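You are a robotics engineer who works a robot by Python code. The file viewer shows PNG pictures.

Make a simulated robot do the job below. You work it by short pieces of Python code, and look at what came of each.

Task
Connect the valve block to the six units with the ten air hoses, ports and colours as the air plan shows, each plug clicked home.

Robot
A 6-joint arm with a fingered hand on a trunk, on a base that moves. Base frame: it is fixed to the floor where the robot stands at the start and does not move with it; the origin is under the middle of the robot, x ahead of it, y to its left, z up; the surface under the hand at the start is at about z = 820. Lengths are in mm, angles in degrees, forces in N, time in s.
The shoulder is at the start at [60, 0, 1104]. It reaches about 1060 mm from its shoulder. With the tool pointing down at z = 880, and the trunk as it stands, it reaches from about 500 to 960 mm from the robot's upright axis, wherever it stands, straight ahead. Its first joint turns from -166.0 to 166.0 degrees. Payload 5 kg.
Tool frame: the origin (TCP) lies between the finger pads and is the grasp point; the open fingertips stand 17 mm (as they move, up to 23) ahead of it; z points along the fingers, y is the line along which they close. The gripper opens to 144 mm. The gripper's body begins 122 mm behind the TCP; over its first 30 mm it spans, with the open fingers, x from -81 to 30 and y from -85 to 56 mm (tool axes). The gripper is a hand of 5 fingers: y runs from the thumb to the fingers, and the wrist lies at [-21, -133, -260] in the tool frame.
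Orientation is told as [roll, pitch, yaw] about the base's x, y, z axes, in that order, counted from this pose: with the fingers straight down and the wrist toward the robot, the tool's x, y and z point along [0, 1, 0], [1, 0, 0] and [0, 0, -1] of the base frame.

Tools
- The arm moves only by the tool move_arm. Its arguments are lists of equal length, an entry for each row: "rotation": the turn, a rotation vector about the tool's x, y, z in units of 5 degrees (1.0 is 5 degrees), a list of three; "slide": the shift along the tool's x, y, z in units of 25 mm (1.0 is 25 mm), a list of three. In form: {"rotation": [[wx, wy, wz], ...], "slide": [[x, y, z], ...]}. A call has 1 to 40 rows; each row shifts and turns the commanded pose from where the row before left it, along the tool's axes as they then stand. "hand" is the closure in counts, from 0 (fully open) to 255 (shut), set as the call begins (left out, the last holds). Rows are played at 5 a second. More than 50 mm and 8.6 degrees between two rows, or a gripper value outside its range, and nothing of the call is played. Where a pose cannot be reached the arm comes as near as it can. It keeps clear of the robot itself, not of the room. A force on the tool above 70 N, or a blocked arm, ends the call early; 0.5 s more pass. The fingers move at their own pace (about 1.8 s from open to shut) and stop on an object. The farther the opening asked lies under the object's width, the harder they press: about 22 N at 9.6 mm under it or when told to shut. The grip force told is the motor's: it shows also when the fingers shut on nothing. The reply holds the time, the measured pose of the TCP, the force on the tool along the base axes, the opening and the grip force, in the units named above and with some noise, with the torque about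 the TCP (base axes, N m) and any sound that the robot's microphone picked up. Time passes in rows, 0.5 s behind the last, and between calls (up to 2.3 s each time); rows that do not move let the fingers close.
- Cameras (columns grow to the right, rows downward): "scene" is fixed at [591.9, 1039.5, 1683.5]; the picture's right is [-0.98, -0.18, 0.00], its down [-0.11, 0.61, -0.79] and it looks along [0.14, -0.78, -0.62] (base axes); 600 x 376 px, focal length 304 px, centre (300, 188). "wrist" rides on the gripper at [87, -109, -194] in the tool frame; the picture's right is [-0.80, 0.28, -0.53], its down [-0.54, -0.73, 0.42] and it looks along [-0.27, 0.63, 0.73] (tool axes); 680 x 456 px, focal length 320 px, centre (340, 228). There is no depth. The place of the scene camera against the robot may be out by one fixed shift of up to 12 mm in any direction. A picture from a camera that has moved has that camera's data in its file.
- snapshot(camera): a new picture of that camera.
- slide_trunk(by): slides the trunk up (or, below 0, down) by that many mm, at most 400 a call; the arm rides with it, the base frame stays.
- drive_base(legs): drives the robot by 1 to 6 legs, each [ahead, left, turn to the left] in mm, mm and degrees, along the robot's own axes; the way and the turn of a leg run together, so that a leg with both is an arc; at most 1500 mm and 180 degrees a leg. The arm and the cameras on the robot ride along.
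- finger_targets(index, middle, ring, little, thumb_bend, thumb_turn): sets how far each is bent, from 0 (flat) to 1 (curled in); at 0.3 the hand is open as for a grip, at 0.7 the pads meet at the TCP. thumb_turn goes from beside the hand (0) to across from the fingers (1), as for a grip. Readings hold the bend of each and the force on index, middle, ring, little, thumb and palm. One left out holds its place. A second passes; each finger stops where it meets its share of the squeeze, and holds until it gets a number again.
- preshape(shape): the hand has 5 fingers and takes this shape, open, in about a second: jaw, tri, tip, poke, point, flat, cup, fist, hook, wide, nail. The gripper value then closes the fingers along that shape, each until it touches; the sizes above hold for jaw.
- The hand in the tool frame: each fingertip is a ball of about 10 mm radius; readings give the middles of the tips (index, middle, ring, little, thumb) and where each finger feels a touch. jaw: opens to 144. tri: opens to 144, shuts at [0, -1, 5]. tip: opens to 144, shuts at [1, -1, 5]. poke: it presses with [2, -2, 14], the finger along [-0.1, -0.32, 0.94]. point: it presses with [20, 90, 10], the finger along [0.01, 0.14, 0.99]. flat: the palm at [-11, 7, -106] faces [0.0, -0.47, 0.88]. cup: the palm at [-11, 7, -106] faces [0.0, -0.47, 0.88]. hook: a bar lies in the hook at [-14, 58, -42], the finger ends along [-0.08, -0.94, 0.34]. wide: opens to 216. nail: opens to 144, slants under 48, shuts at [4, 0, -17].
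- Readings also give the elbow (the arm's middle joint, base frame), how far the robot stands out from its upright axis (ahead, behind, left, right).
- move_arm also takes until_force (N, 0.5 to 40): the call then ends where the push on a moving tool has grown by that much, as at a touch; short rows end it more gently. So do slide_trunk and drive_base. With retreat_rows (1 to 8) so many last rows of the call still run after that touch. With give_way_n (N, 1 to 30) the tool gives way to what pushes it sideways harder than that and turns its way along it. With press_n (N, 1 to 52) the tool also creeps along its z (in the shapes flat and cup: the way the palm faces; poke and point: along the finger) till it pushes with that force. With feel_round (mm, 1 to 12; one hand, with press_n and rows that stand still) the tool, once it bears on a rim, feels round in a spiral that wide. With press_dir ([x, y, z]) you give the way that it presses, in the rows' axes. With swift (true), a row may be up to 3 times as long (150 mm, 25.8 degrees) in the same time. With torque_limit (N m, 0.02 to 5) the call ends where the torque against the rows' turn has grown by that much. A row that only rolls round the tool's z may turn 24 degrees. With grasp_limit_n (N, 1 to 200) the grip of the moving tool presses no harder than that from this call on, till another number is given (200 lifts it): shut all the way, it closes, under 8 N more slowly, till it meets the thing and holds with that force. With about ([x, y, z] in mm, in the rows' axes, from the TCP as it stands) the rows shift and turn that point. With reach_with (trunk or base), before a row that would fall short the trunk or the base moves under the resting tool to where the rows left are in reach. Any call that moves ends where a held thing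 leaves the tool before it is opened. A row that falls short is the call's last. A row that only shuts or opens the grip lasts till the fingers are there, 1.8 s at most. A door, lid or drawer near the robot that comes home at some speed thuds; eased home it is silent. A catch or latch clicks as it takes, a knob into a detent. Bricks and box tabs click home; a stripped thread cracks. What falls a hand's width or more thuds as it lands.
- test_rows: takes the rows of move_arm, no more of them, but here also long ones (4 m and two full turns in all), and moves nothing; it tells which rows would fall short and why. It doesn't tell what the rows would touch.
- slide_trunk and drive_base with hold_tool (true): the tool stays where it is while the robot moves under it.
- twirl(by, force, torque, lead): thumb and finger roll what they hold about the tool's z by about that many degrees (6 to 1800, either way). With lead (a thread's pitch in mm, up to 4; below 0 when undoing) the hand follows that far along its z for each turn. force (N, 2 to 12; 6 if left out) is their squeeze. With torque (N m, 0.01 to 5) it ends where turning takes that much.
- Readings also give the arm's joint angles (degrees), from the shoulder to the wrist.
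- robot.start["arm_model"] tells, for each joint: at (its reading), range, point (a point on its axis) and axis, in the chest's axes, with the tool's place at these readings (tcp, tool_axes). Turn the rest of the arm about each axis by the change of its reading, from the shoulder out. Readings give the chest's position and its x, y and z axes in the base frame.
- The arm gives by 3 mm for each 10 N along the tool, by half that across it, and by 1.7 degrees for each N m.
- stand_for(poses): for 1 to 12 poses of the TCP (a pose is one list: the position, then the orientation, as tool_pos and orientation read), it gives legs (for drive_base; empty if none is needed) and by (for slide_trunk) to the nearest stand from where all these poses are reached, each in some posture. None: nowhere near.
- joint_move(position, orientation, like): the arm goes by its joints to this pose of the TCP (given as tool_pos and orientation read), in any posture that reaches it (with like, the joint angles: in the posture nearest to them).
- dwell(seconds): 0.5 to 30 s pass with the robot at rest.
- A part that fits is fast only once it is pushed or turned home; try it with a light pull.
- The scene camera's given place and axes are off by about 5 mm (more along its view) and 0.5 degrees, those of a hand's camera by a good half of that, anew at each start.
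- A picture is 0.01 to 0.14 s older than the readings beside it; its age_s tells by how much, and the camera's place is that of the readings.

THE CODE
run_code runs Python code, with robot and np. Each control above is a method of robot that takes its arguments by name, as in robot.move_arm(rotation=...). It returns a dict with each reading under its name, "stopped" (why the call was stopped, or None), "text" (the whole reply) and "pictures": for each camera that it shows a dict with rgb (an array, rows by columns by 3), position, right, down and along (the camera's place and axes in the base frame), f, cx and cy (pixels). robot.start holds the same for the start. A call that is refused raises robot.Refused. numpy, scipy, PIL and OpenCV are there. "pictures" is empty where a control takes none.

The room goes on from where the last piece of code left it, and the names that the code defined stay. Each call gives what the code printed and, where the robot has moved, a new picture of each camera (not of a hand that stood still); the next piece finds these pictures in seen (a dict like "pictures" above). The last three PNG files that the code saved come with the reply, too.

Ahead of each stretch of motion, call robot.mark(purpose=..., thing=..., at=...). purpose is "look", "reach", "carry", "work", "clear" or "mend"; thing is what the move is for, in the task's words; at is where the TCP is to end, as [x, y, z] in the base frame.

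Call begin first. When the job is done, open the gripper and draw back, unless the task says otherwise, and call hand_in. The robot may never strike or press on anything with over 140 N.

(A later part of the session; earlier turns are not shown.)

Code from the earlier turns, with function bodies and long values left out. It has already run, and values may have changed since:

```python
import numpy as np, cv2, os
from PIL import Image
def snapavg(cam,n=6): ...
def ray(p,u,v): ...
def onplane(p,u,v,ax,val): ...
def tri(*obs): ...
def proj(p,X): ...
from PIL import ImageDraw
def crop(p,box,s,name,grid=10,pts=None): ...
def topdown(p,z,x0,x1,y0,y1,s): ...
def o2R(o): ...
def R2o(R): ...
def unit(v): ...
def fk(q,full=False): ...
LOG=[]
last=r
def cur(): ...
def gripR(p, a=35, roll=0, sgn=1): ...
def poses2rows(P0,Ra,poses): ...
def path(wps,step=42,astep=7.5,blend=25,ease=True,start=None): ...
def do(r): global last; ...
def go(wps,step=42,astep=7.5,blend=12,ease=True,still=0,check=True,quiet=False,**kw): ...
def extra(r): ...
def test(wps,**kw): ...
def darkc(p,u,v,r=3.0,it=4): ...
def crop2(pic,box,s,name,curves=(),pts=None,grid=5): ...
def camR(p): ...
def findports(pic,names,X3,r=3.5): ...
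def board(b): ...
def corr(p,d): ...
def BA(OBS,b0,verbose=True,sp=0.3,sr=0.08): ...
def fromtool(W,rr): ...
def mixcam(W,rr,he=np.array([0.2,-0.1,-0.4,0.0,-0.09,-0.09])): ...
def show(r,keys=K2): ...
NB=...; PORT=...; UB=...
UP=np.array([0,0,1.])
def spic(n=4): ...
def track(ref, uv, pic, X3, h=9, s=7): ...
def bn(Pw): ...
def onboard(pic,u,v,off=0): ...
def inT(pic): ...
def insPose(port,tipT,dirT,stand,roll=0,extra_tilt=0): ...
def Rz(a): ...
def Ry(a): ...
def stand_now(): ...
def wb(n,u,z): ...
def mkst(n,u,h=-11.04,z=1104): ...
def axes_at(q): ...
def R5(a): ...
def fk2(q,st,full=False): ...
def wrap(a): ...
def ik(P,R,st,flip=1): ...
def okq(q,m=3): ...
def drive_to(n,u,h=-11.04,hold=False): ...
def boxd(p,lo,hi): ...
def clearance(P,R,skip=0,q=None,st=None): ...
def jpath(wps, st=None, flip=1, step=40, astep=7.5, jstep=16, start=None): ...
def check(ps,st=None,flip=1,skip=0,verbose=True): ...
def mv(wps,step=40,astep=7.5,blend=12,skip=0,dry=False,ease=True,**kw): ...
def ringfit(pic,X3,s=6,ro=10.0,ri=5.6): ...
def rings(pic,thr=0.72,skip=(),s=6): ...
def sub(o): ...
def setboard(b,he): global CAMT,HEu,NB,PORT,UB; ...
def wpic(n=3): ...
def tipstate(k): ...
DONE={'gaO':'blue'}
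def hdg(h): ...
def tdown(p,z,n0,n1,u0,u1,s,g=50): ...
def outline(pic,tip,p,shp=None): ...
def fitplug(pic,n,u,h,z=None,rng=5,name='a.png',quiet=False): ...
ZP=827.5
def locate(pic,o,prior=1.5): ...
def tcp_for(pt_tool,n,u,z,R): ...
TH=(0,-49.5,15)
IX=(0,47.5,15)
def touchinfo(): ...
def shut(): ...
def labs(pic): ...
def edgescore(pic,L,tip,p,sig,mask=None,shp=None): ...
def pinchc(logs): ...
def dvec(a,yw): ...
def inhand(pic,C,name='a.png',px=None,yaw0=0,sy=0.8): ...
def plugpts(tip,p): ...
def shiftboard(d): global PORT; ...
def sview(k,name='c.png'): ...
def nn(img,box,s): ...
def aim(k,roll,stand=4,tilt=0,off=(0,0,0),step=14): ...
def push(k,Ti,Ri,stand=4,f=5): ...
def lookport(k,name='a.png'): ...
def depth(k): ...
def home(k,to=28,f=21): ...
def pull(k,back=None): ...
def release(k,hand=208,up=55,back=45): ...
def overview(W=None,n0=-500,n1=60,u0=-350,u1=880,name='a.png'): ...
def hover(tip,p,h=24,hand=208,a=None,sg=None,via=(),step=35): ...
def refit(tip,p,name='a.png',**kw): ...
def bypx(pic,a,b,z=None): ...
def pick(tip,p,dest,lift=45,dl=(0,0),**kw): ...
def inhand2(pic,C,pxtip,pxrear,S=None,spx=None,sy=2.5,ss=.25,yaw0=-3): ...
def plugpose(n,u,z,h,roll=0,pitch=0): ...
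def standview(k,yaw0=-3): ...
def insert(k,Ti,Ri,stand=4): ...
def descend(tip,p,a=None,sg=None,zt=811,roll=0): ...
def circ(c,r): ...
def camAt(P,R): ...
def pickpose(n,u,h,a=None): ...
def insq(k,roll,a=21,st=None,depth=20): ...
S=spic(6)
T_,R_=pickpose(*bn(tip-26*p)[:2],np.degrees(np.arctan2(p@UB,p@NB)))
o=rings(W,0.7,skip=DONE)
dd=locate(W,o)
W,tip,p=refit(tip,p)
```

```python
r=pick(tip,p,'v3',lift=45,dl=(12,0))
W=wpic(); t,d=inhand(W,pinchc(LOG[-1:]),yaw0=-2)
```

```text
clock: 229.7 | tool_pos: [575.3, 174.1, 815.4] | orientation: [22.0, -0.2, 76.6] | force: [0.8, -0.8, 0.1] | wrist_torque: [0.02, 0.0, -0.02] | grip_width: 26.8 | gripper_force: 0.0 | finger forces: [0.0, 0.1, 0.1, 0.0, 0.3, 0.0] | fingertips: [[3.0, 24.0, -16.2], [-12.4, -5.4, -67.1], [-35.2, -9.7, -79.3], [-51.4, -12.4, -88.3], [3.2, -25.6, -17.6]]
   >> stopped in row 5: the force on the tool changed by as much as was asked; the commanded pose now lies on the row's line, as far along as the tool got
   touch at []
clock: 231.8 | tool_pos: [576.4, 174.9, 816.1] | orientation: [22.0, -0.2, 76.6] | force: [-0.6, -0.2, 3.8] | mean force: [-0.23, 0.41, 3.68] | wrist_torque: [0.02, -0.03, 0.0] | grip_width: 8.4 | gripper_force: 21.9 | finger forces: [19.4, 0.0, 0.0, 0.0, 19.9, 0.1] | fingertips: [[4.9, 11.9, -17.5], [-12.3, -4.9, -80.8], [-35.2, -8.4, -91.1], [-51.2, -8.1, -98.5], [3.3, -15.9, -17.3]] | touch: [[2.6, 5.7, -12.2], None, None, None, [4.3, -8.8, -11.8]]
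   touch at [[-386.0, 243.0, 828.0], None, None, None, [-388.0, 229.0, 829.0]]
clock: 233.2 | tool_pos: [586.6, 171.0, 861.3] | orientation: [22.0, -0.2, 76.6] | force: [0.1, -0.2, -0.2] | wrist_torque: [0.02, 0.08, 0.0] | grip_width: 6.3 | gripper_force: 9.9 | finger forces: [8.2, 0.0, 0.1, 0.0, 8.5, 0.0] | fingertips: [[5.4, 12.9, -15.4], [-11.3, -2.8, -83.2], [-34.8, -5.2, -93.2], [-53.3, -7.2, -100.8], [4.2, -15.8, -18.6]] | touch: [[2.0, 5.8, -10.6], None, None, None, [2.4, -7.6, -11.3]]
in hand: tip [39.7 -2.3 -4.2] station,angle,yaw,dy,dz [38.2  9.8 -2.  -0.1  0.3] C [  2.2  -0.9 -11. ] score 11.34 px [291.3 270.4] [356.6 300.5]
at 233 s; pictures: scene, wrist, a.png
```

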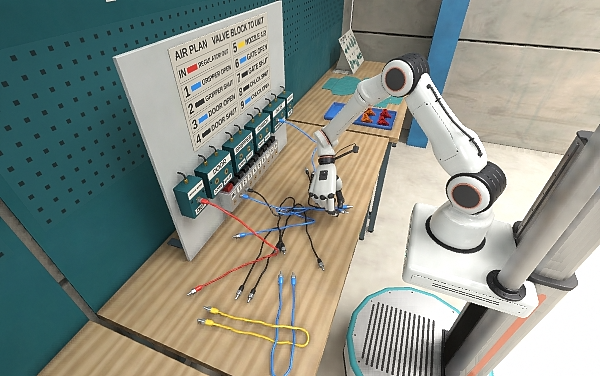

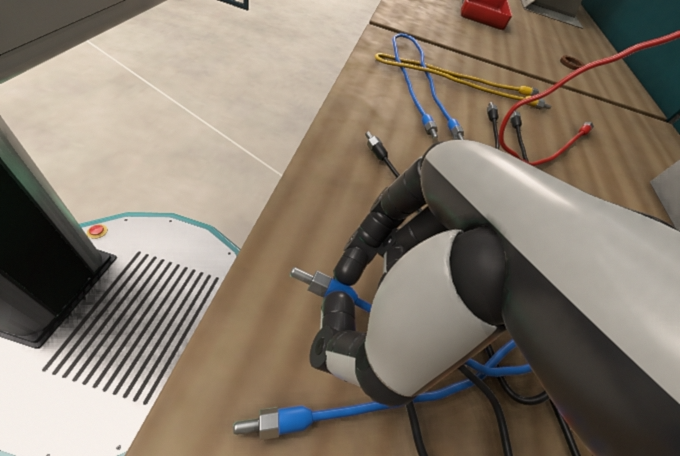

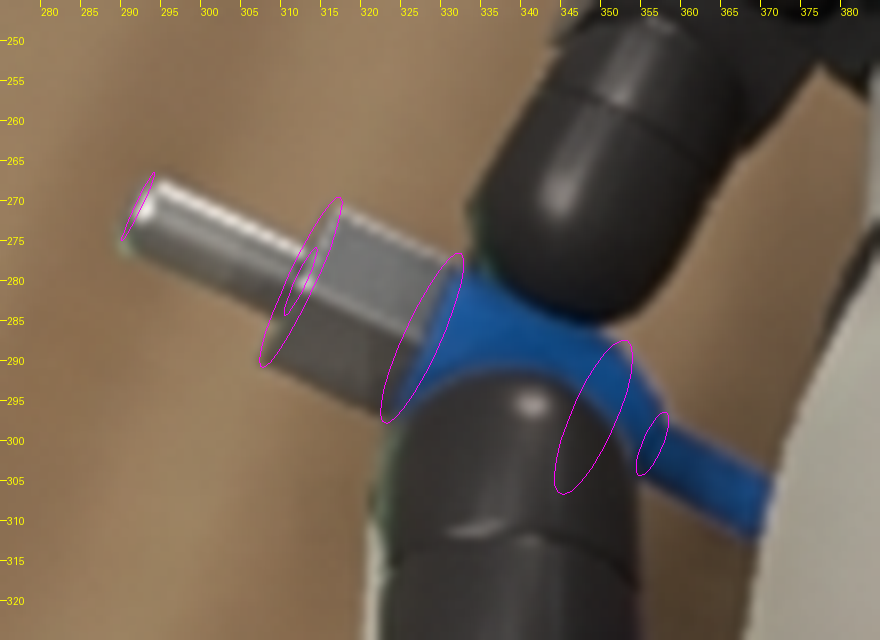

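```python
tipT,dirT=t,d
for roll in(20,25,30,35,40):
  for tilt in (0,3,6,9,12):
    T_,R_=insPose(PORT['v3'],tipT,dirT,-19,roll,tilt); c=clearance(T_,R_,2); print(roll,tilt,c[0],c[1],end=' | ')
  print()
Ts,Rs=insPose(PORT['v3'],tipT,dirT,32,30,4)
wp=[plugpose(-335,232,915,140,5,10)+('o',),plugpose(-270,228,940,90,10,10)+('o',),plugpose(-200,232,945,42,20,8)+('o',),plugpose(-125,246,928,6,28,6)+('o',),(Ts,Rs,'o')]
print(mv(wp,step=30,astep=8,dry=True))
```

```text
20 0 -3.3 ('board', 17) | 20 3 3.3 ('units', 17) | 20 6 3.6 ('units', 17) | 20 9 3.3 ('units', 17) | 20 12 2.7 ('units', 17) | 
25 0 -3.3 ('board', 17) | 25 3 5.3 ('block', 3) | 25 6 5.6 ('units', 17) | 25 9 5.4 ('units', 17) | 25 12 4.8 ('units', 17) | 
30 0 -3.3 ('board', 17) | 30 3 5.3 ('block', 3) | 30 6 5.9 ('units', 17) | 30 9 5.7 ('units', 17) | 30 12 5.1 ('units', 17) | 
35 0 -3.3 ('board', 17) | 35 3 4.2 ('units', 17) | 35 6 4.5 ('units', 17) | 35 9 4.2 ('units', 17) | 35 12 3.7 ('units', 17) | 
40 0 -3.3 ('board', 17) | 40 3 1.0 ('units', 17) | 40 6 1.2 ('units', 17) | 40 9 1.0 ('units', 17) | 40 12 0.5 ('units', 17) | 
CHECK True 25 rows; qmin [   8.   23.    0.   86.  -22.   22. -145.] qmax [ 31.  42.   0. 120.  46.  84.  86.] dq 16.0 clear (np.float64(16.6), ('units', 17)) row 24
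True
at 233 s; pictures: scene, wrist
```

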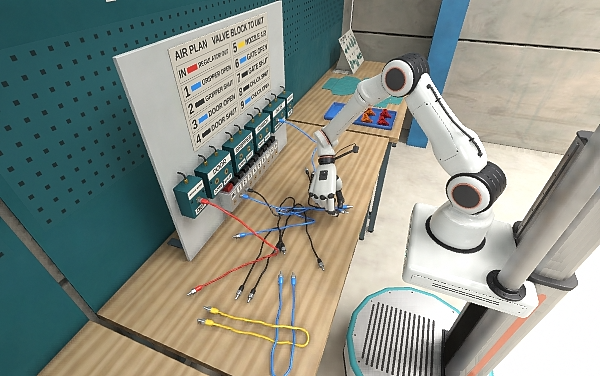

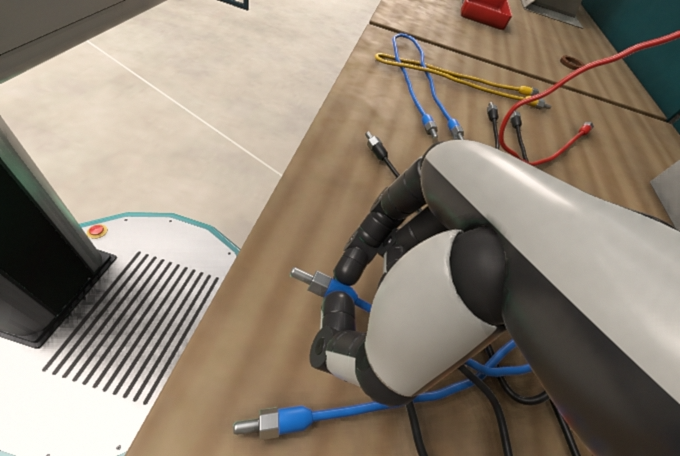

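```python
Ts,Rs=insPose(PORT['v3'],tipT,dirT,32,28,5)
wp[-1]=(Ts,Rs,'o')
r=mv(wp,step=30,astep=8,still=1)
W,S,box,dd,t,d=standview('v3',-1)
tdown(S,826,-450,0,50,550,2).save('c.png')
```

```text
CHECK True 25 rows; qmin [   7.   23.    0.   87.  -26.   22. -145.] qmax [ 31.  42.   0. 120.  46.  84.  90.] dq 16.0 clear (np.float64(19.4), ('units', 17)) row 24
clock: 239.0 | tool_pos: [894.2, 136.4, 903.0] | orientation: [13.7, 28.0, -103.2] | force: [0.5, 0.2, 0.3] | wrist_torque: [-0.01, -0.05, 0.02] | grip_width: 5.6 | gripper_force: 10.3 | finger forces: [10.7, 0.0, 0.0, 0.0, 11.0, 0.0] | fingertips: [[5.3, 13.8, -14.3], [-11.9, -3.5, -84.0], [-35.6, -6.0, -93.8], [-52.8, -6.9, -101.1], [4.2, -15.8, -18.6]] | touch: [[3.7, 6.2, -10.7], None, None, None, [5.2, -9.2, -11.7]]
    v3 [-0.8  0.2] 0.82    v4 [-0.5  0.2] 0.78    v5 [-0.5  0. ] 0.78    v6 [-0.5  0. ] 0.69    v7 [-0.2 -0.5] 0.74    grS [-1.8 -1. ] 0.82
board offset [0.2 0.2 0.4]
in hand: tip [39.8 -2.3 -2.3] station,angle,yaw,dy,dz [36.4 13.5 -1.  -0.1  0.4] C [  4.4  -1.5 -11.2] score 11.51 px [290.2 271.2] [356.6 300.5]
scene box (244, 177, 274, 193) x25; model tip at [321. 219.]
at 239 s; pictures: scene, wrist, a.png, b.png, c.png
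```

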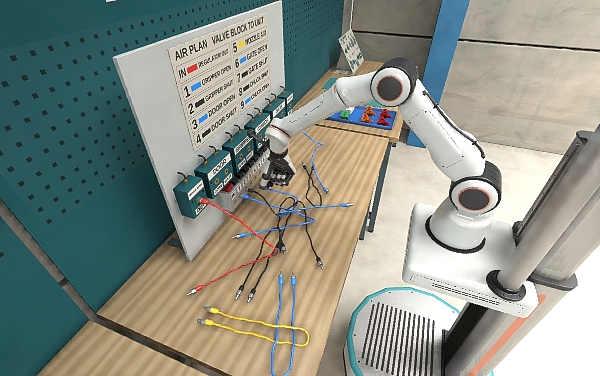

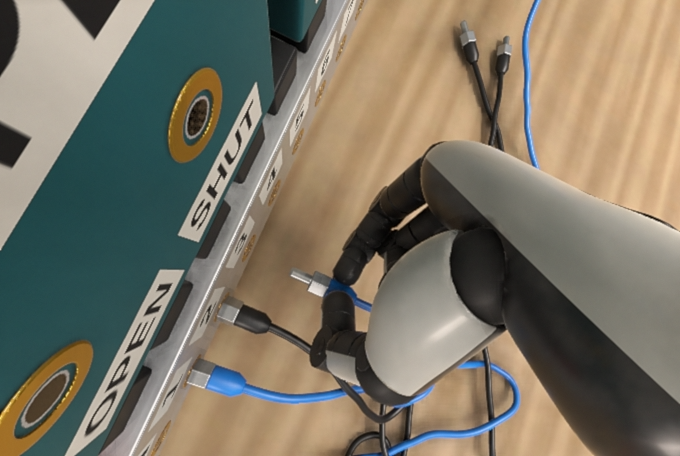

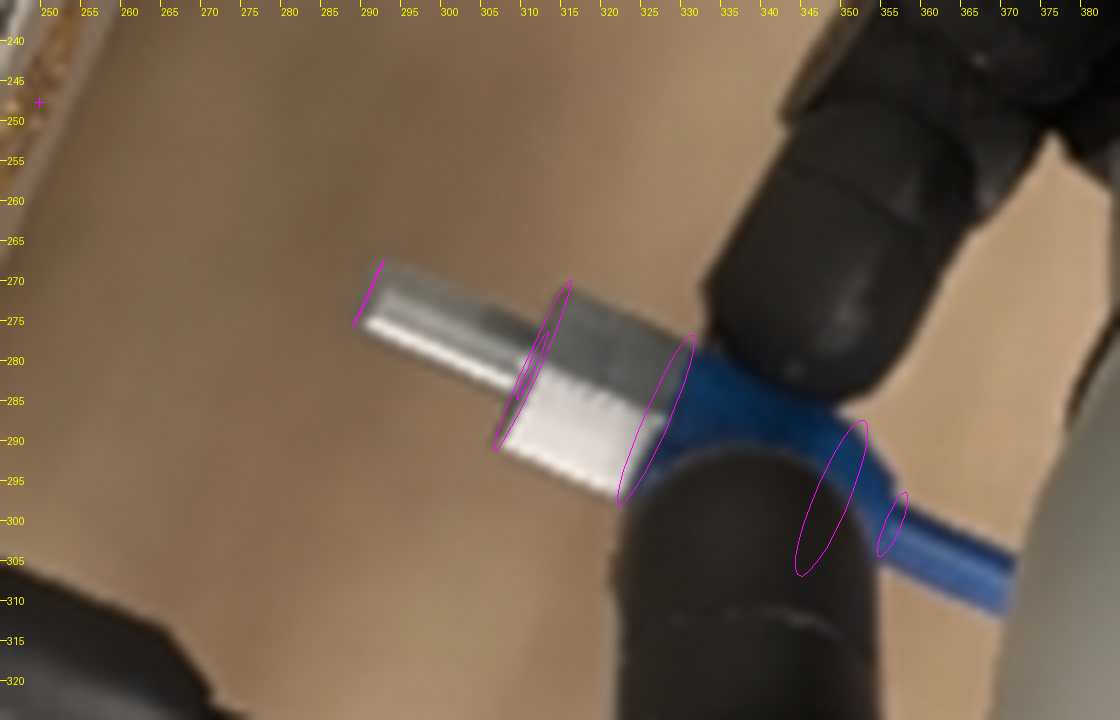

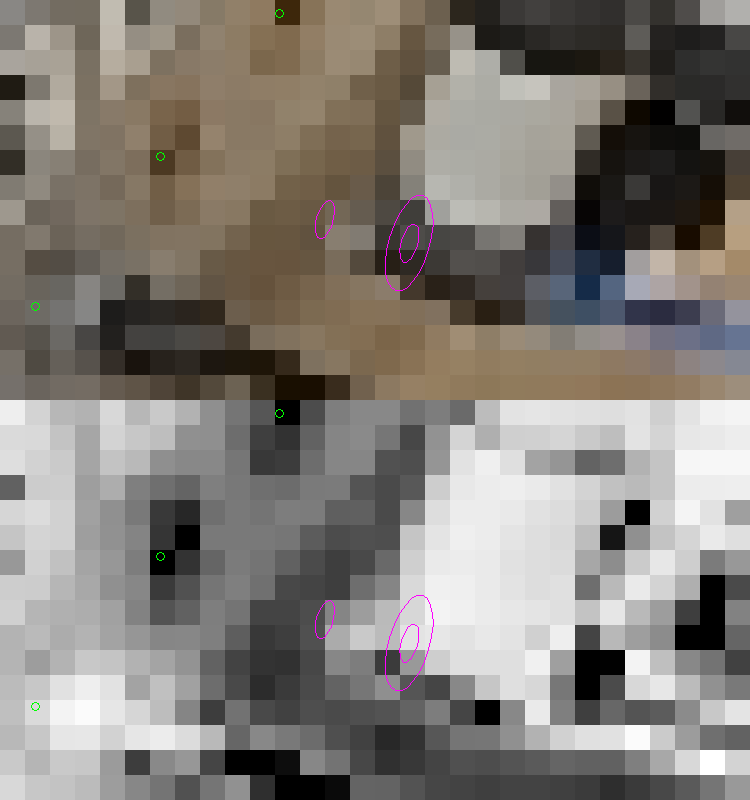

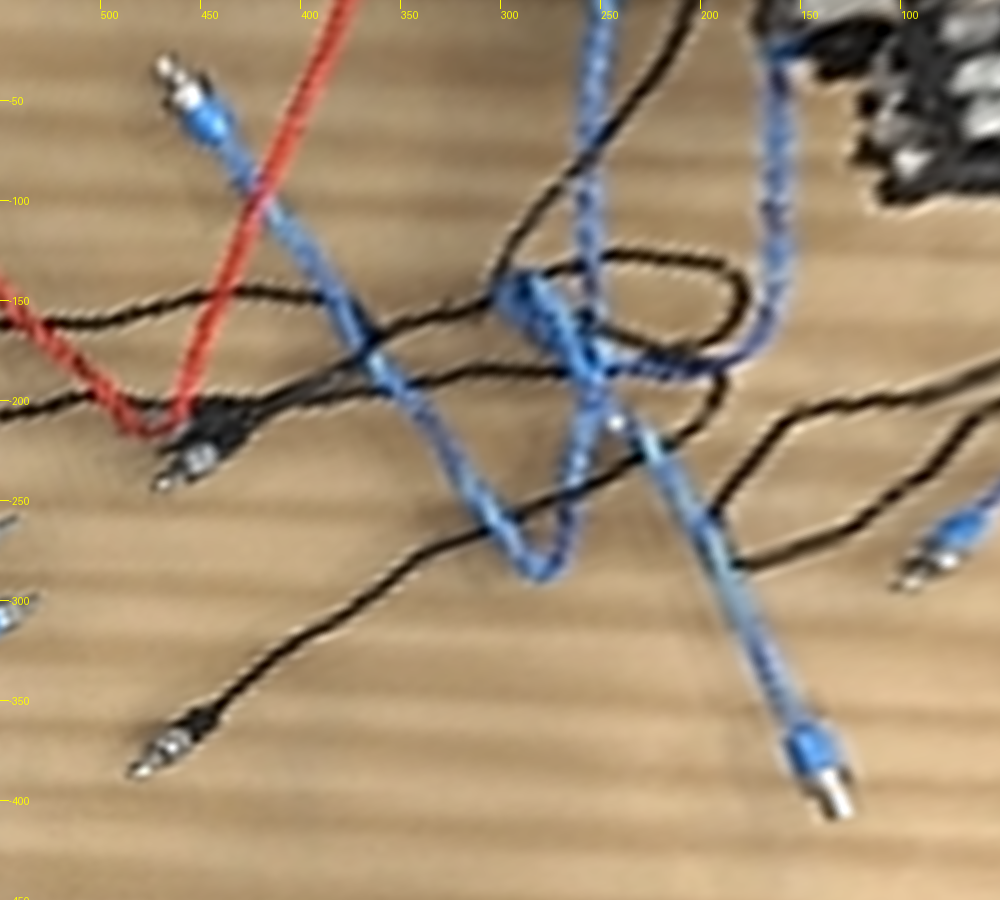

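```python
tipT=np.array([39.8,-2.3,-2.9]); dirT=dvec(12.5,-1.3)
Ti,Ri=aim('v3',28,4,1.5,off=(0.2,0.2,0.3))
ok=insert('v3',Ti,Ri); print(ok)
W=lookport('v3')
```

```text
clear at depth (np.float64(4.2), ('block', 3))
   tip [-3.3 -1.  -0.9] F [-0.4  0.8  0.5]
clock: 241.6 | tool_pos: [926.2, 125.9, 904.3] | orientation: [13.3, 28.1, -102.5] | force: [0.3, 0.2, 0.3] | wrist_torque: [-0.01, 0.0, 0.01] | grip_width: 5.9 | gripper_force: 15.0 | finger forces: [14.8, 0.0, 0.0, 0.0, 14.7, 0.0] | fingertips: [[5.3, 12.8, -16.0], [-12.2, -3.2, -82.8], [-35.6, -6.0, -93.8], [-54.1, -7.9, -100.9], [2.9, -15.3, -18.5]] | touch: [[2.6, 6.2, -9.6], None, None, None, [2.0, -7.6, -9.8]]
   >> stopped in row 4: the force on the tool changed by as much as was asked; the commanded pose now lies on the row's line, as far along as the tool got
   tip [ 2.4 -0.3 -0.1] F [0.3 0.3 0.3]
NOT IN
False
at 242 s; pictures: scene, wrist, a.png
```

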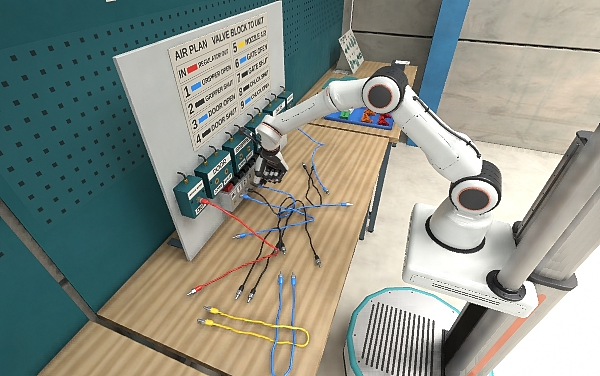

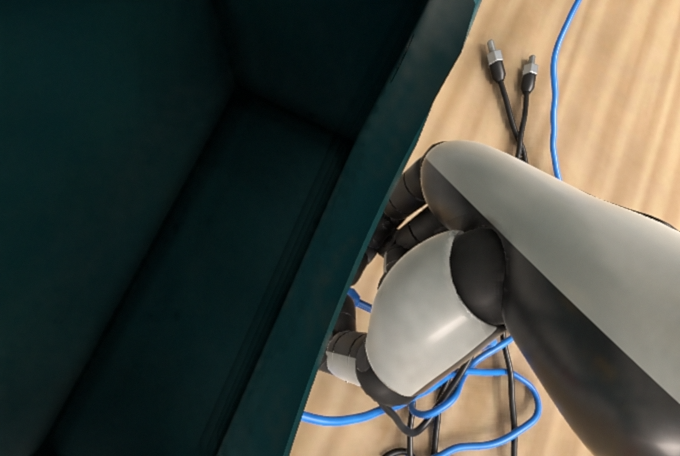

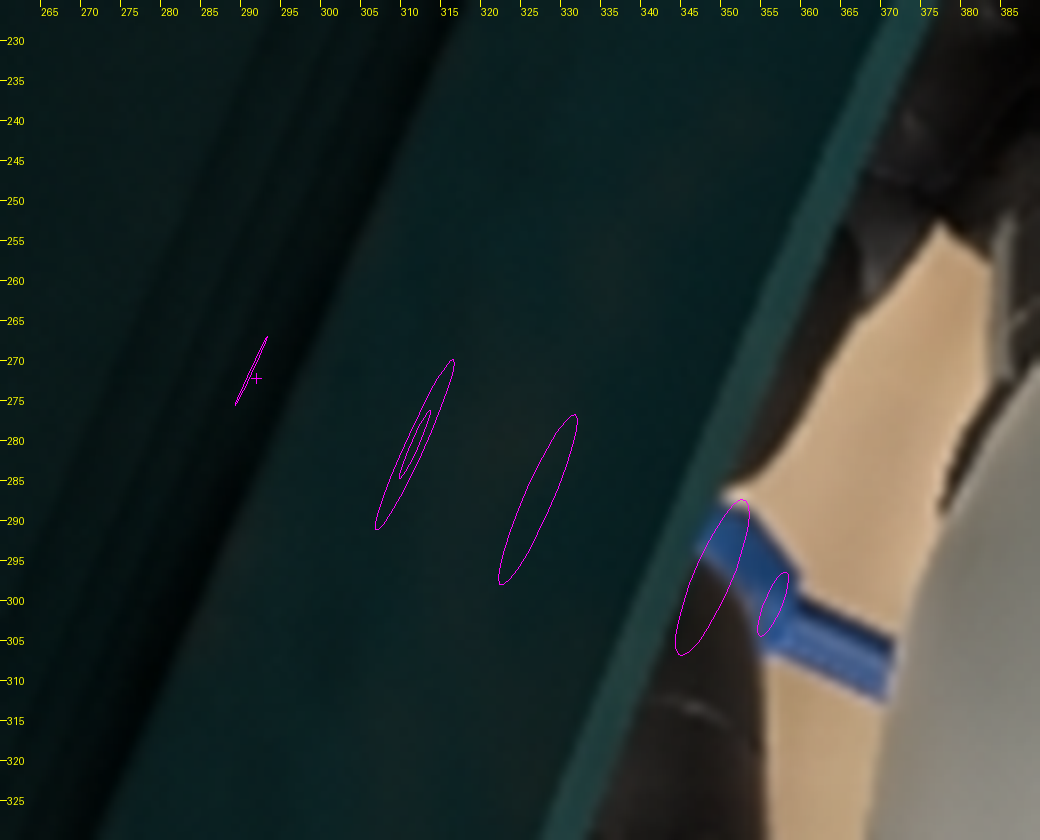

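```python
def sceneport(k,name='b.png',n=12):
    P,R=cur(); S=spic(n); c=proj(S,PORT[k]); box=(int(c[0])-8,int(c[1])-8,int(c[0])+22,int(c[1])+8)
    g=S['rgb'].astype(float); ch=(g[...,0]-g[...,2])/(g.sum(-1)+30); chi=np.repeat(np.clip(255-np.abs(ch)*1400,0,255).astype(np.uint8)[...,None],3,-1)
    out=Image.new('RGB',(750,800))
    for i,im in enumerate([nn(S['rgb'],box,25),nn(chi,box,25)]):
        dr=ImageDraw.Draw(im)
        for cv_ in plugpts(P+R@tipT,R@dirT)[:5]: dr.line([tuple(q) for q in (proj(S,cv_)-box[:2])*25],fill=(255,0,255))
        for kk in PORT:
            q=(proj(S,PORT[kk])-box[:2])*25; dr.ellipse([q[0]-4,q[1]-4,q[0]+4,q[1]+4],outline=(0,255,0))
        out.paste(im,(0,400*i))
    out.save(name); return S
S=sceneport('v3')
print(last['text'])
print(bn(W['position']))
for l in LOG[-3:]: print(l['tool_pos'],l['force'],l['wrist_torque'],l.get('touch'))
```

```text
clock: 241.6
tool_pos: [926.2, 125.9, 904.3]
orientation: [13.3, 28.1, -102.5]
force: [0.3, 0.2, 0.3]
wrist_torque: [-0.01, 0.0, 0.01]
grip_width: 5.9
gripper_force: 15.0
shape: nail
bend: [0.74, 1.0, 1.0, 1.0, 0.53, 1.0]
finger forces: [14.8, 0.0, 0.0, 0.0, 14.7, 0.0]
fingertips: [[5.3, 12.8, -16.0], [-12.2, -3.2, -82.8], [-35.6, -6.0, -93.8], [-54.1, -7.9, -100.9], [2.9, -15.3, -18.5]]
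touch: [[2.6, 6.2, -9.6], -, -, -, [2.0, -7.6, -9.8]]
joint angles: [6.6, 46.4, 0.0, 78.3, -25.8, 51.7, 86.5]
elbow: [501.1, 252.2, 1385.8]
joints allow a turn about the tool's z of: [50.0, -40.0]
trunk travel left (down, up): [-582.0, 8.0]
robot x, y, heading: [174.7, 348.7, -11.2]
stands out: [836.0, 319.0, 319.0, 319.0]
chest position: [175.4, 349.8, 1173.1]
chest axes: [[0.9817, -0.1902, -0.0017], [0.1902, 0.9817, -0.0001], [0.0016, -0.0002, 1.0]]
stopped in row 4: the force on the tool changed by as much as was asked; the commanded pose now lies on the row's line, as far along as the tool got
[   3.49  252.23 1141.38]
[894.2, 136.4, 903.0] [0.5, 0.2, 0.3] [-0.01, -0.05, 0.02] [[3.7, 6.2, -10.7], None, None, None, [5.2, -9.2, -11.7]]
[920.4, 126.2, 903.6] [-0.2, 0.9, 0.5] [0.02, -0.02, 0.02] [[4.4, 5.9, -10.0], None, None, None, [4.8, -8.9, -9.7]]
[926.2, 125.9, 904.3] [0.3, 0.2, 0.3] [-0.01, 0.0, 0.01] [[2.6, 6.2, -9.6], None, None, None, [2.0, -7.6, -9.8]]
at 242 s; pictures: b.png
```

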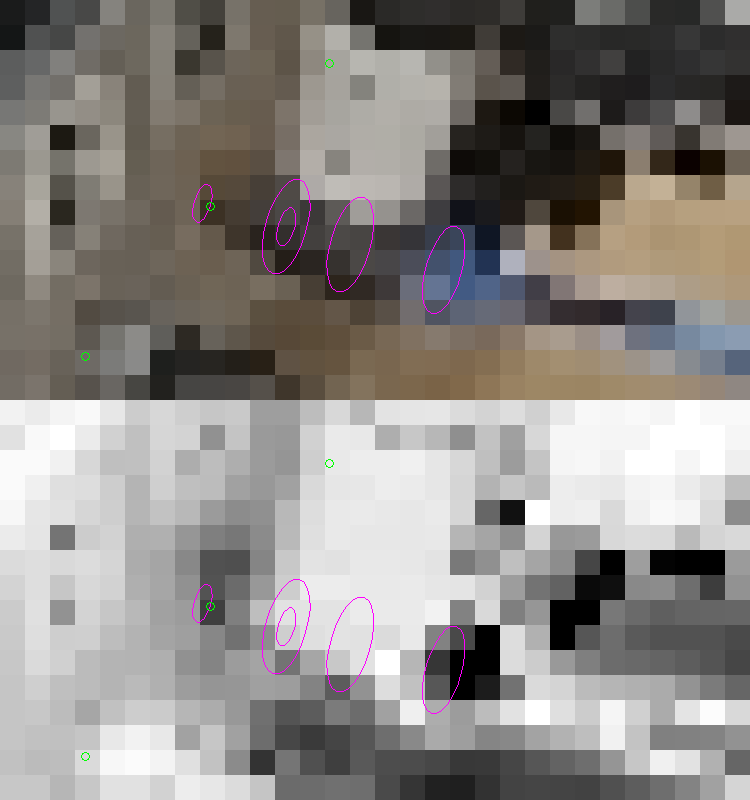

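```python
t,d=inhand(W,np.array([4.0,-1.3,-10.4]),name=None,px=[np.array([290.2,271.2]),np.array([356.6,300.5])],yaw0=0,sy=0.3)
tipT=t-1.3*d; dirT=d
P,R=cur(); print(bn(P+R@tipT)-bn(PORT['v3']))
```

```text
in hand: tip [39.3 -1.3 -0.6] station,angle,yaw,dy,dz [36.7 15.4  0.  -0.   0. ] C [  4.   -1.3 -10.4] score -0.0 px [290.2 271.2] [356.6 300.5]
[ 1.19 -0.06 -2.57]
at 242 s; pictures: none, as the robot has not moved
```

```python
def reaim(k,roll,tilt=0,off=(0,0,0),back=2.5):
    Ti,Ri=insPose(PORT[k]+off[0]*NB+off[1]*UB+off[2]*UP,tipT,dirT,back,roll,tilt); P,R=cur()
    s=(Ti-P)@NB
    go([(P+min(s,-1)*NB,R),(Ti,Ri)],step=3.5,astep=2,blend=0,ease=False,quiet=True); tipstate(k); return Ti,Ri
Ti,Ri=reaim('v3',28,0,(0,0.2,0.6))
ok=insert('v3',Ti,Ri,2.5); print(ok)
```

```text
tip [-3.   0.  -1.5] F [-0.1 -0.4  0.6]
clock: 244.1 | tool_pos: [936.7, 124.1, 905.0] | orientation: [15.3, 27.9, -100.7] | force: [-3.5, 0.1, 0.8] | wrist_torque: [0.0, -0.07, -0.01] | grip_width: 5.4 | gripper_force: 21.7 | finger forces: [21.1, 0.1, 0.0, 0.0, 20.2, 0.1] | fingertips: [[3.7, 12.9, -15.7], [-12.4, -3.0, -83.4], [-35.6, -6.0, -93.8], [-54.1, -7.9, -100.9], [3.7, -16.7, -18.2]] | touch: [[2.1, 6.6, -8.8], None, None, None, [0.0, -8.0, -9.0]]
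   tip [11.6  0.7 -0.7] F [-3.5 -0.6  0.8]
clock: 246.0 | tool_pos: [945.9, 121.5, 905.4] | orientation: [15.0, 28.1, -101.0] | force: [-18.7, 1.3, 2.3] | wrist_torque: [-0.01, -0.19, -0.11] | grip_width: 5.9 | gripper_force: 21.8 | finger forces: [24.9, 0.1, 0.0, 0.1, 23.4, 0.0] | fingertips: [[3.7, 12.9, -15.7], [-12.4, -3.0, -83.4], [-35.6, -6.0, -93.8], [-54.1, -7.9, -100.9], [1.0, -15.9, -18.0]] | touch: [[0.7, 6.0, -10.8], None, None, None, [-2.0, -8.0, -9.6]]
   >> heard: snap
   tip [21.2 -0.2 -0.5] F [-18.6  -2.3   2.3]
True
at 246 s; pictures: scene, wrist
```

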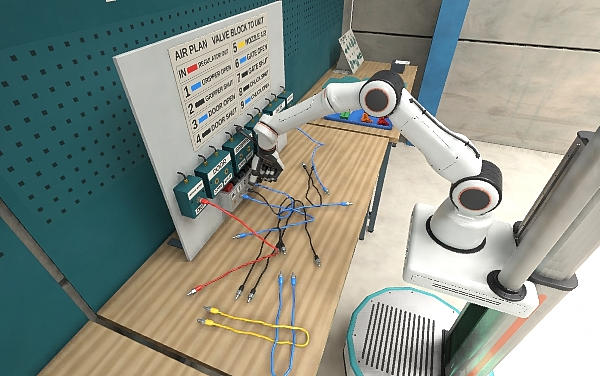

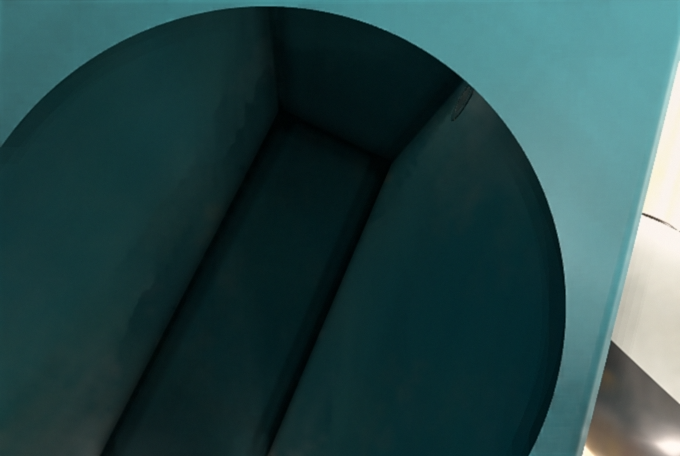

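```python
if pull('v3'):
    wp=release('v3',up=50,back=60)
    COL='black'
    T_,R_=pickpose(-232,455,125)
    robot.mark(purpose='reach',thing='black hose plug',at=T_.round().tolist())
    w2=wp+[(wb(-200,290,1010),gripR(hdg(20),15,15),'o'),(wb(-270,400,1000),gripR(hdg(85),15,0),'o'),(T_+[0,0,100],R_,'o')]
    print(mv(w2,dry=True))
```

```text
tip [19.   1.3  1.7] F [ 6.5 -3.3 -2.1]
   pull holds 6.5
   open 10.9 [0.0, 0.0, 0.0, 0.0, 0.0, 0.0] [-0.1, -0.5, 0.3]
CHECK True 22 rows; qmin [   2.    1.    0.   79.  -38.   14. -103.] qmax [  9.  45.   0. 137.  66.  51.  87.] dq 15.0 clear (np.float64(18.9), ('block', 1)) row 0
True
at 248 s; pictures: scene, wrist
```

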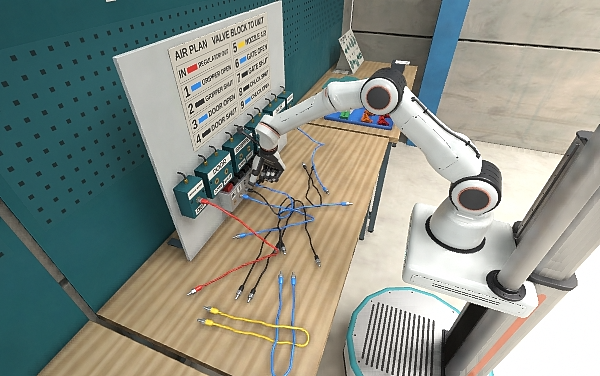

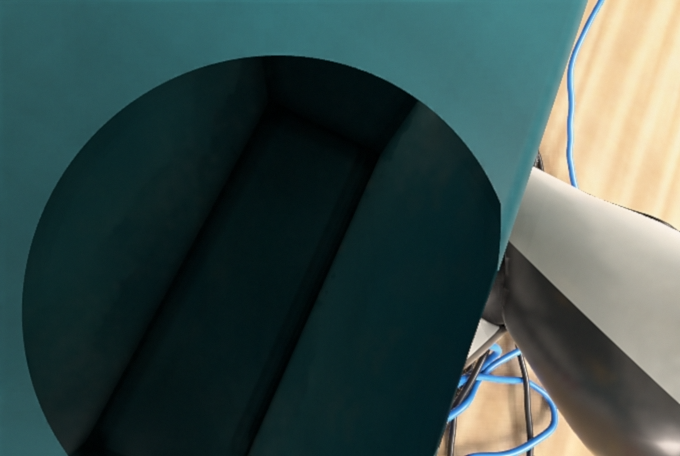

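```python
w2=wp+[(wb(-190,270,1000),gripR(hdg(10),12,20),'o'),(wb(-295,330,1000),gripR(hdg(50),8,12),'o')]
r=mv(w2,still=1,quiet=True)
W=wpic(4); Wk3=W
crop(W,(60,0,380,330),4,'a.png',grid=20)
tdown(W['raw'],826,-330,-30,130,520,3.5,g=25).save('b.png')
```

```text
CHECK True 12 rows; qmin [ -1.  -1.   0.  79. -35.  30.  57.] qmax [  9.  45.   0. 133. -25.  51.  85.] dq 8.0 clear (np.float64(18.5), ('block', 1)) row 0
at 251 s; pictures: scene, wrist, a.png, b.png
```

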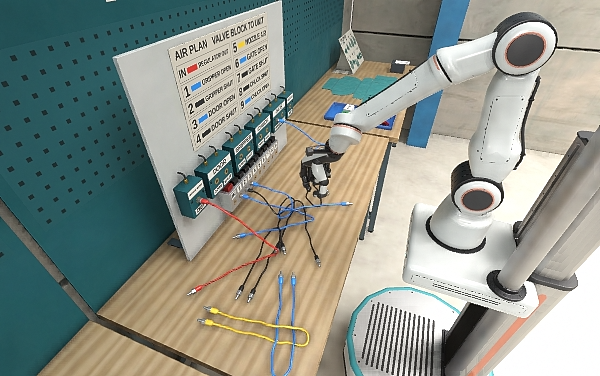

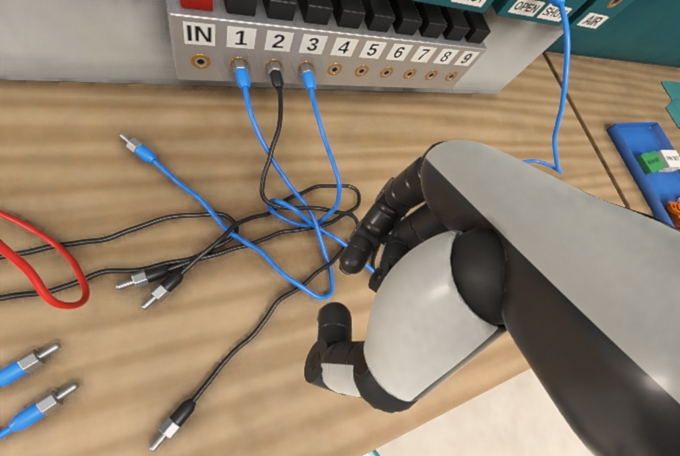

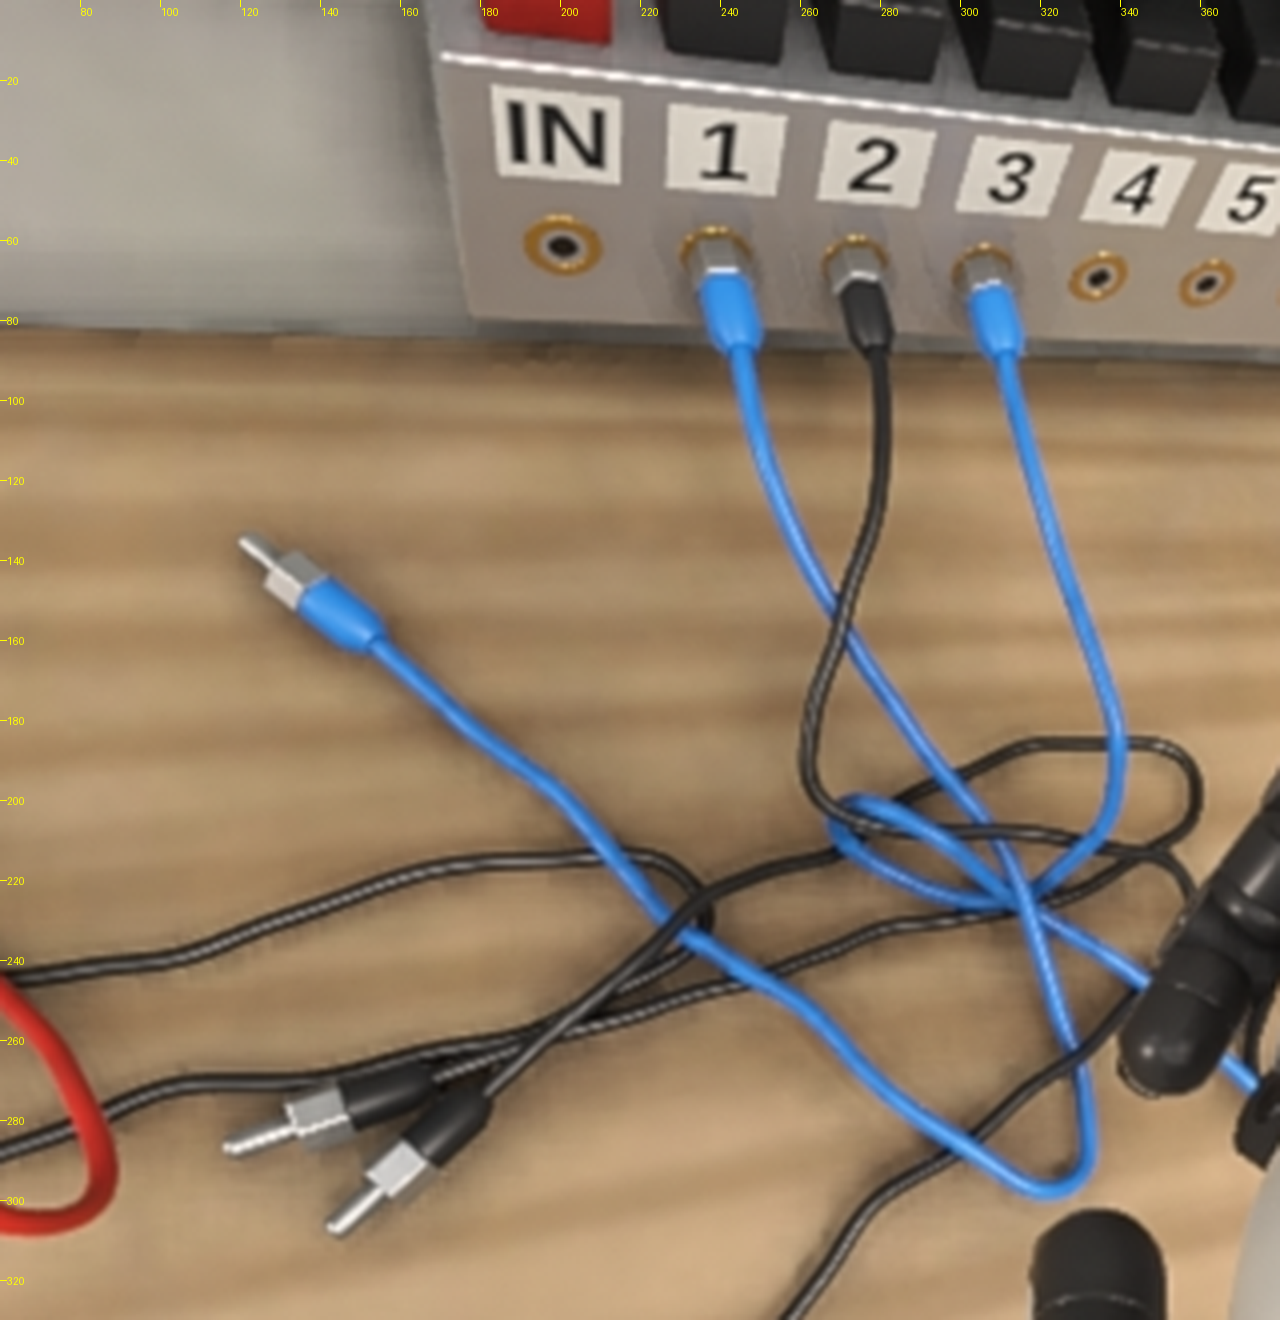

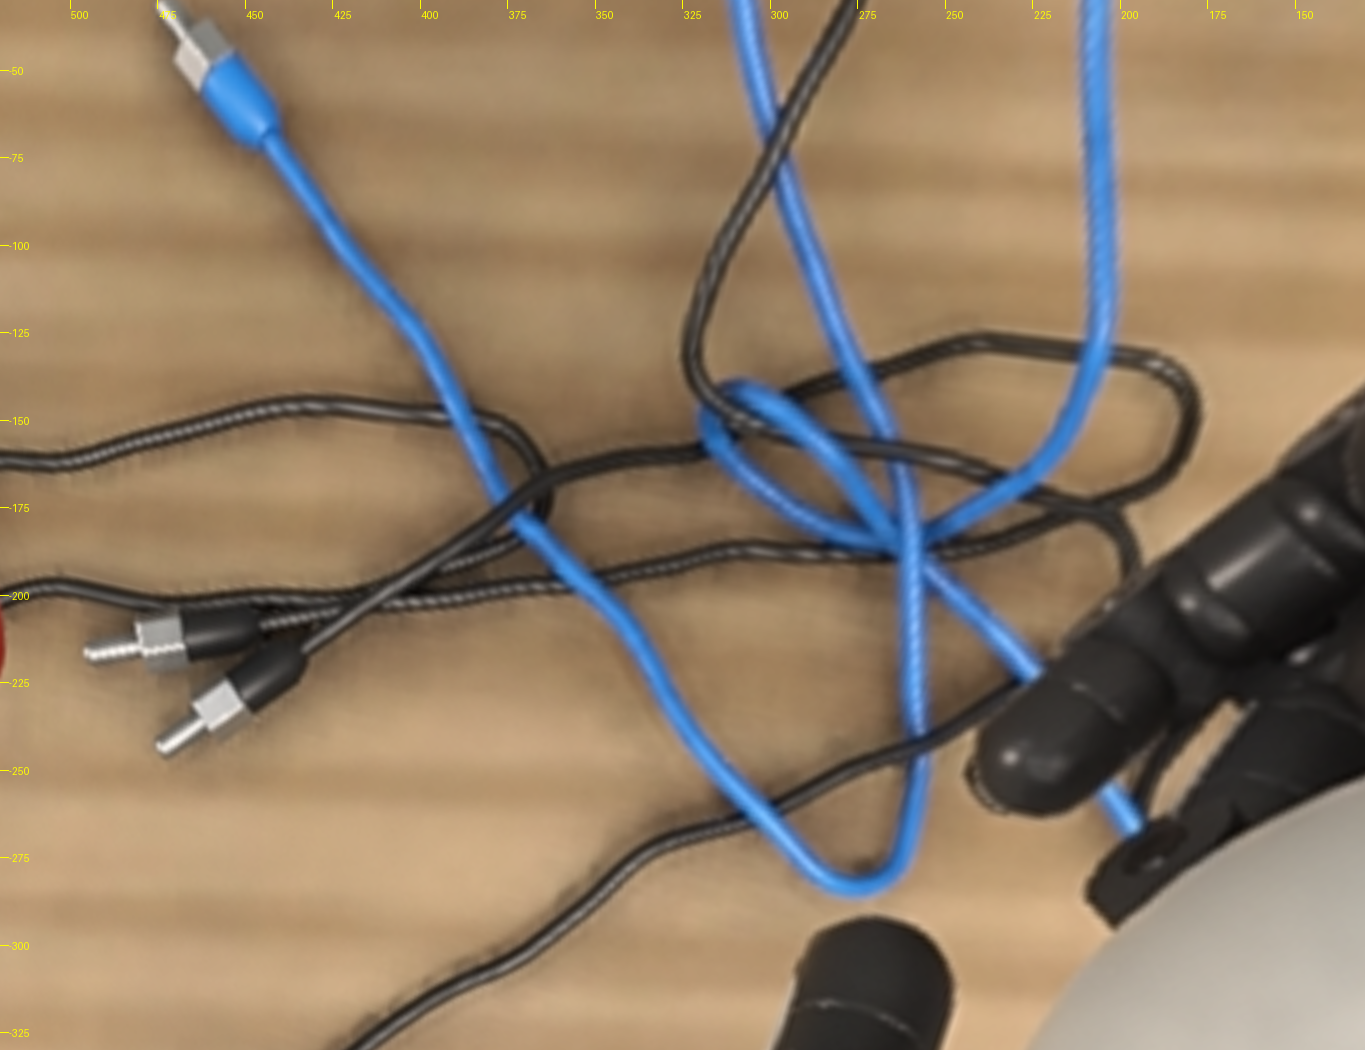

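```python
print(IX,TH)
t1,p1=fitplug(W['raw'],-230,455,122,name='a.png'); t2,p2=fitplug(W['raw'],-213,470,96,name='b.png')
t1b,p1b=fitplug(W,-230,455,122,name=None); t2b,p2b=fitplug(W,-213,470,96,name=None)
for l in LOG:
    if l.get('shape')=='nail' and 60<l['grip_width']<85: print(l['clock'],l['tool_pos'],l['orientation'],l['grip_width'],l['fingertips'][0],l['fingertips'][4],l['force'])
```

```text
(0, 47.5, 15) (0, -49.5, 15)
plug middle n,u,heading [-228.5  454.2  129.3] score 10.06
plug middle n,u,heading [-211.4  469.8  103. ] score 10.71
plug middle n,u,heading [-228.8  455.4  129.4] score 10.04
plug middle n,u,heading [-211.7  471.   103.3] score 10.66
18.1 [574.6, -175.5, 863.4] [33.0, -0.1, -16.5] 73.0 [0.0, 47.1, 6.3] [-0.4, -47.9, 3.5] [0.2, -0.6, 0.3]
19.7 [599.9, -183.8, 841.1] [33.1, 0.1, -16.3] 72.6 [0.0, 47.1, 6.3] [-0.4, -47.9, 3.5] [-0.3, 0.2, 0.6]
54.8 [638.4, 40.6, 1029.4] [21.6, 0.2, -10.8] 71.7 [0.5, 46.2, 5.3] [0.1, -47.8, 4.1] [-0.6, 0.6, 0.2]
56.4 [664.6, 167.0, 1031.3] [21.9, 0.2, -10.9] 71.7 [0.5, 46.2, 5.3] [0.1, -47.8, 4.1] [0.0, -0.3, 0.3]
60.7 [854.9, 228.9, 883.2] [19.8, -0.2, -80.7] 71.7 [0.5, 46.2, 5.3] [0.1, -47.8, 4.1] [-0.1, 0.3, -0.2]
62.0 [855.6, 207.5, 839.6] [20.2, 0.0, -80.8] 71.7 [0.5, 46.2, 5.3] [0.1, -47.8, 4.1] [0.2, 0.0, -0.6]
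63.4 [886.7, 266.8, 841.6] [20.0, 0.0, -81.1] 71.7 [0.5, 46.2, 5.3] [0.1, -47.8, 4.1] [0.3, 0.6, -0.4]
89.9 [732.9, 309.8, 932.1] [21.7, 0.1, -0.7] 71.5 [-0.3, 45.7, 5.4] [0.7, -47.7, 3.4] [0.0, 0.3, 0.3]
at 251 s; pictures: a.png, b.png
```

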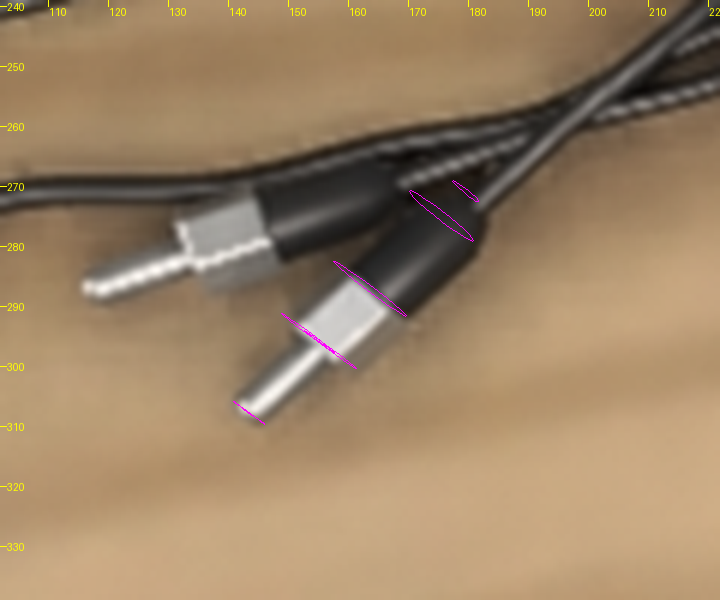

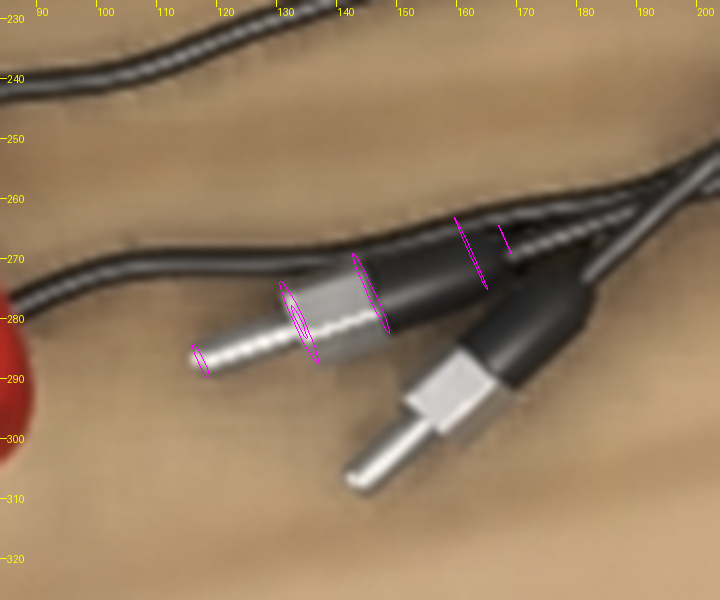

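```python
IXB=np.array([0,46,5.3]); THB=np.array([0.2,-47.8,4.0])
def ballpose(b,n,u,z,R): return wb(n,u,z)-R@b,R
Rw=gripR(hdg(123),20,8)
w=[ballpose(IXB,-240,478,930,Rw)+('o',),ballpose(IXB,-233,484,858,Rw)]
r=mv(w,hand=125,still=1,quiet=True)
W=wpic(); P,R=cur()
crop2(W,(250,170,420,330),6,'a.png',pts=[proj(W,wb(-232,483,833)),proj(W,wb(-232,483,821))],grid=10)
t1,p1=fitplug(W,-230,455,123,name='b.png'); print(last['fingertips'],bn(P+R@IXB))
```

```text
CHECK True 14 rows; qmin [ -1.   1.   0. 117. -30.  31. -96.] qmax [  3.  31.   0. 132.  56.  44.  51.] dq 13.0 clear (np.float64(54.1), ('table', 0)) row 13
plug middle n,u,heading [-230.4  454.4  123.6] score 6.37
[[1.2, 47.3, 5.9], [-12.6, -4.9, -66.4], [-36.0, -10.1, -78.6], [-51.3, -11.9, -88.2], [0.8, -49.1, 5.3]] [-232.09  485.45  855.78]
at 255 s; pictures: scene, wrist, a.png, b.png
```

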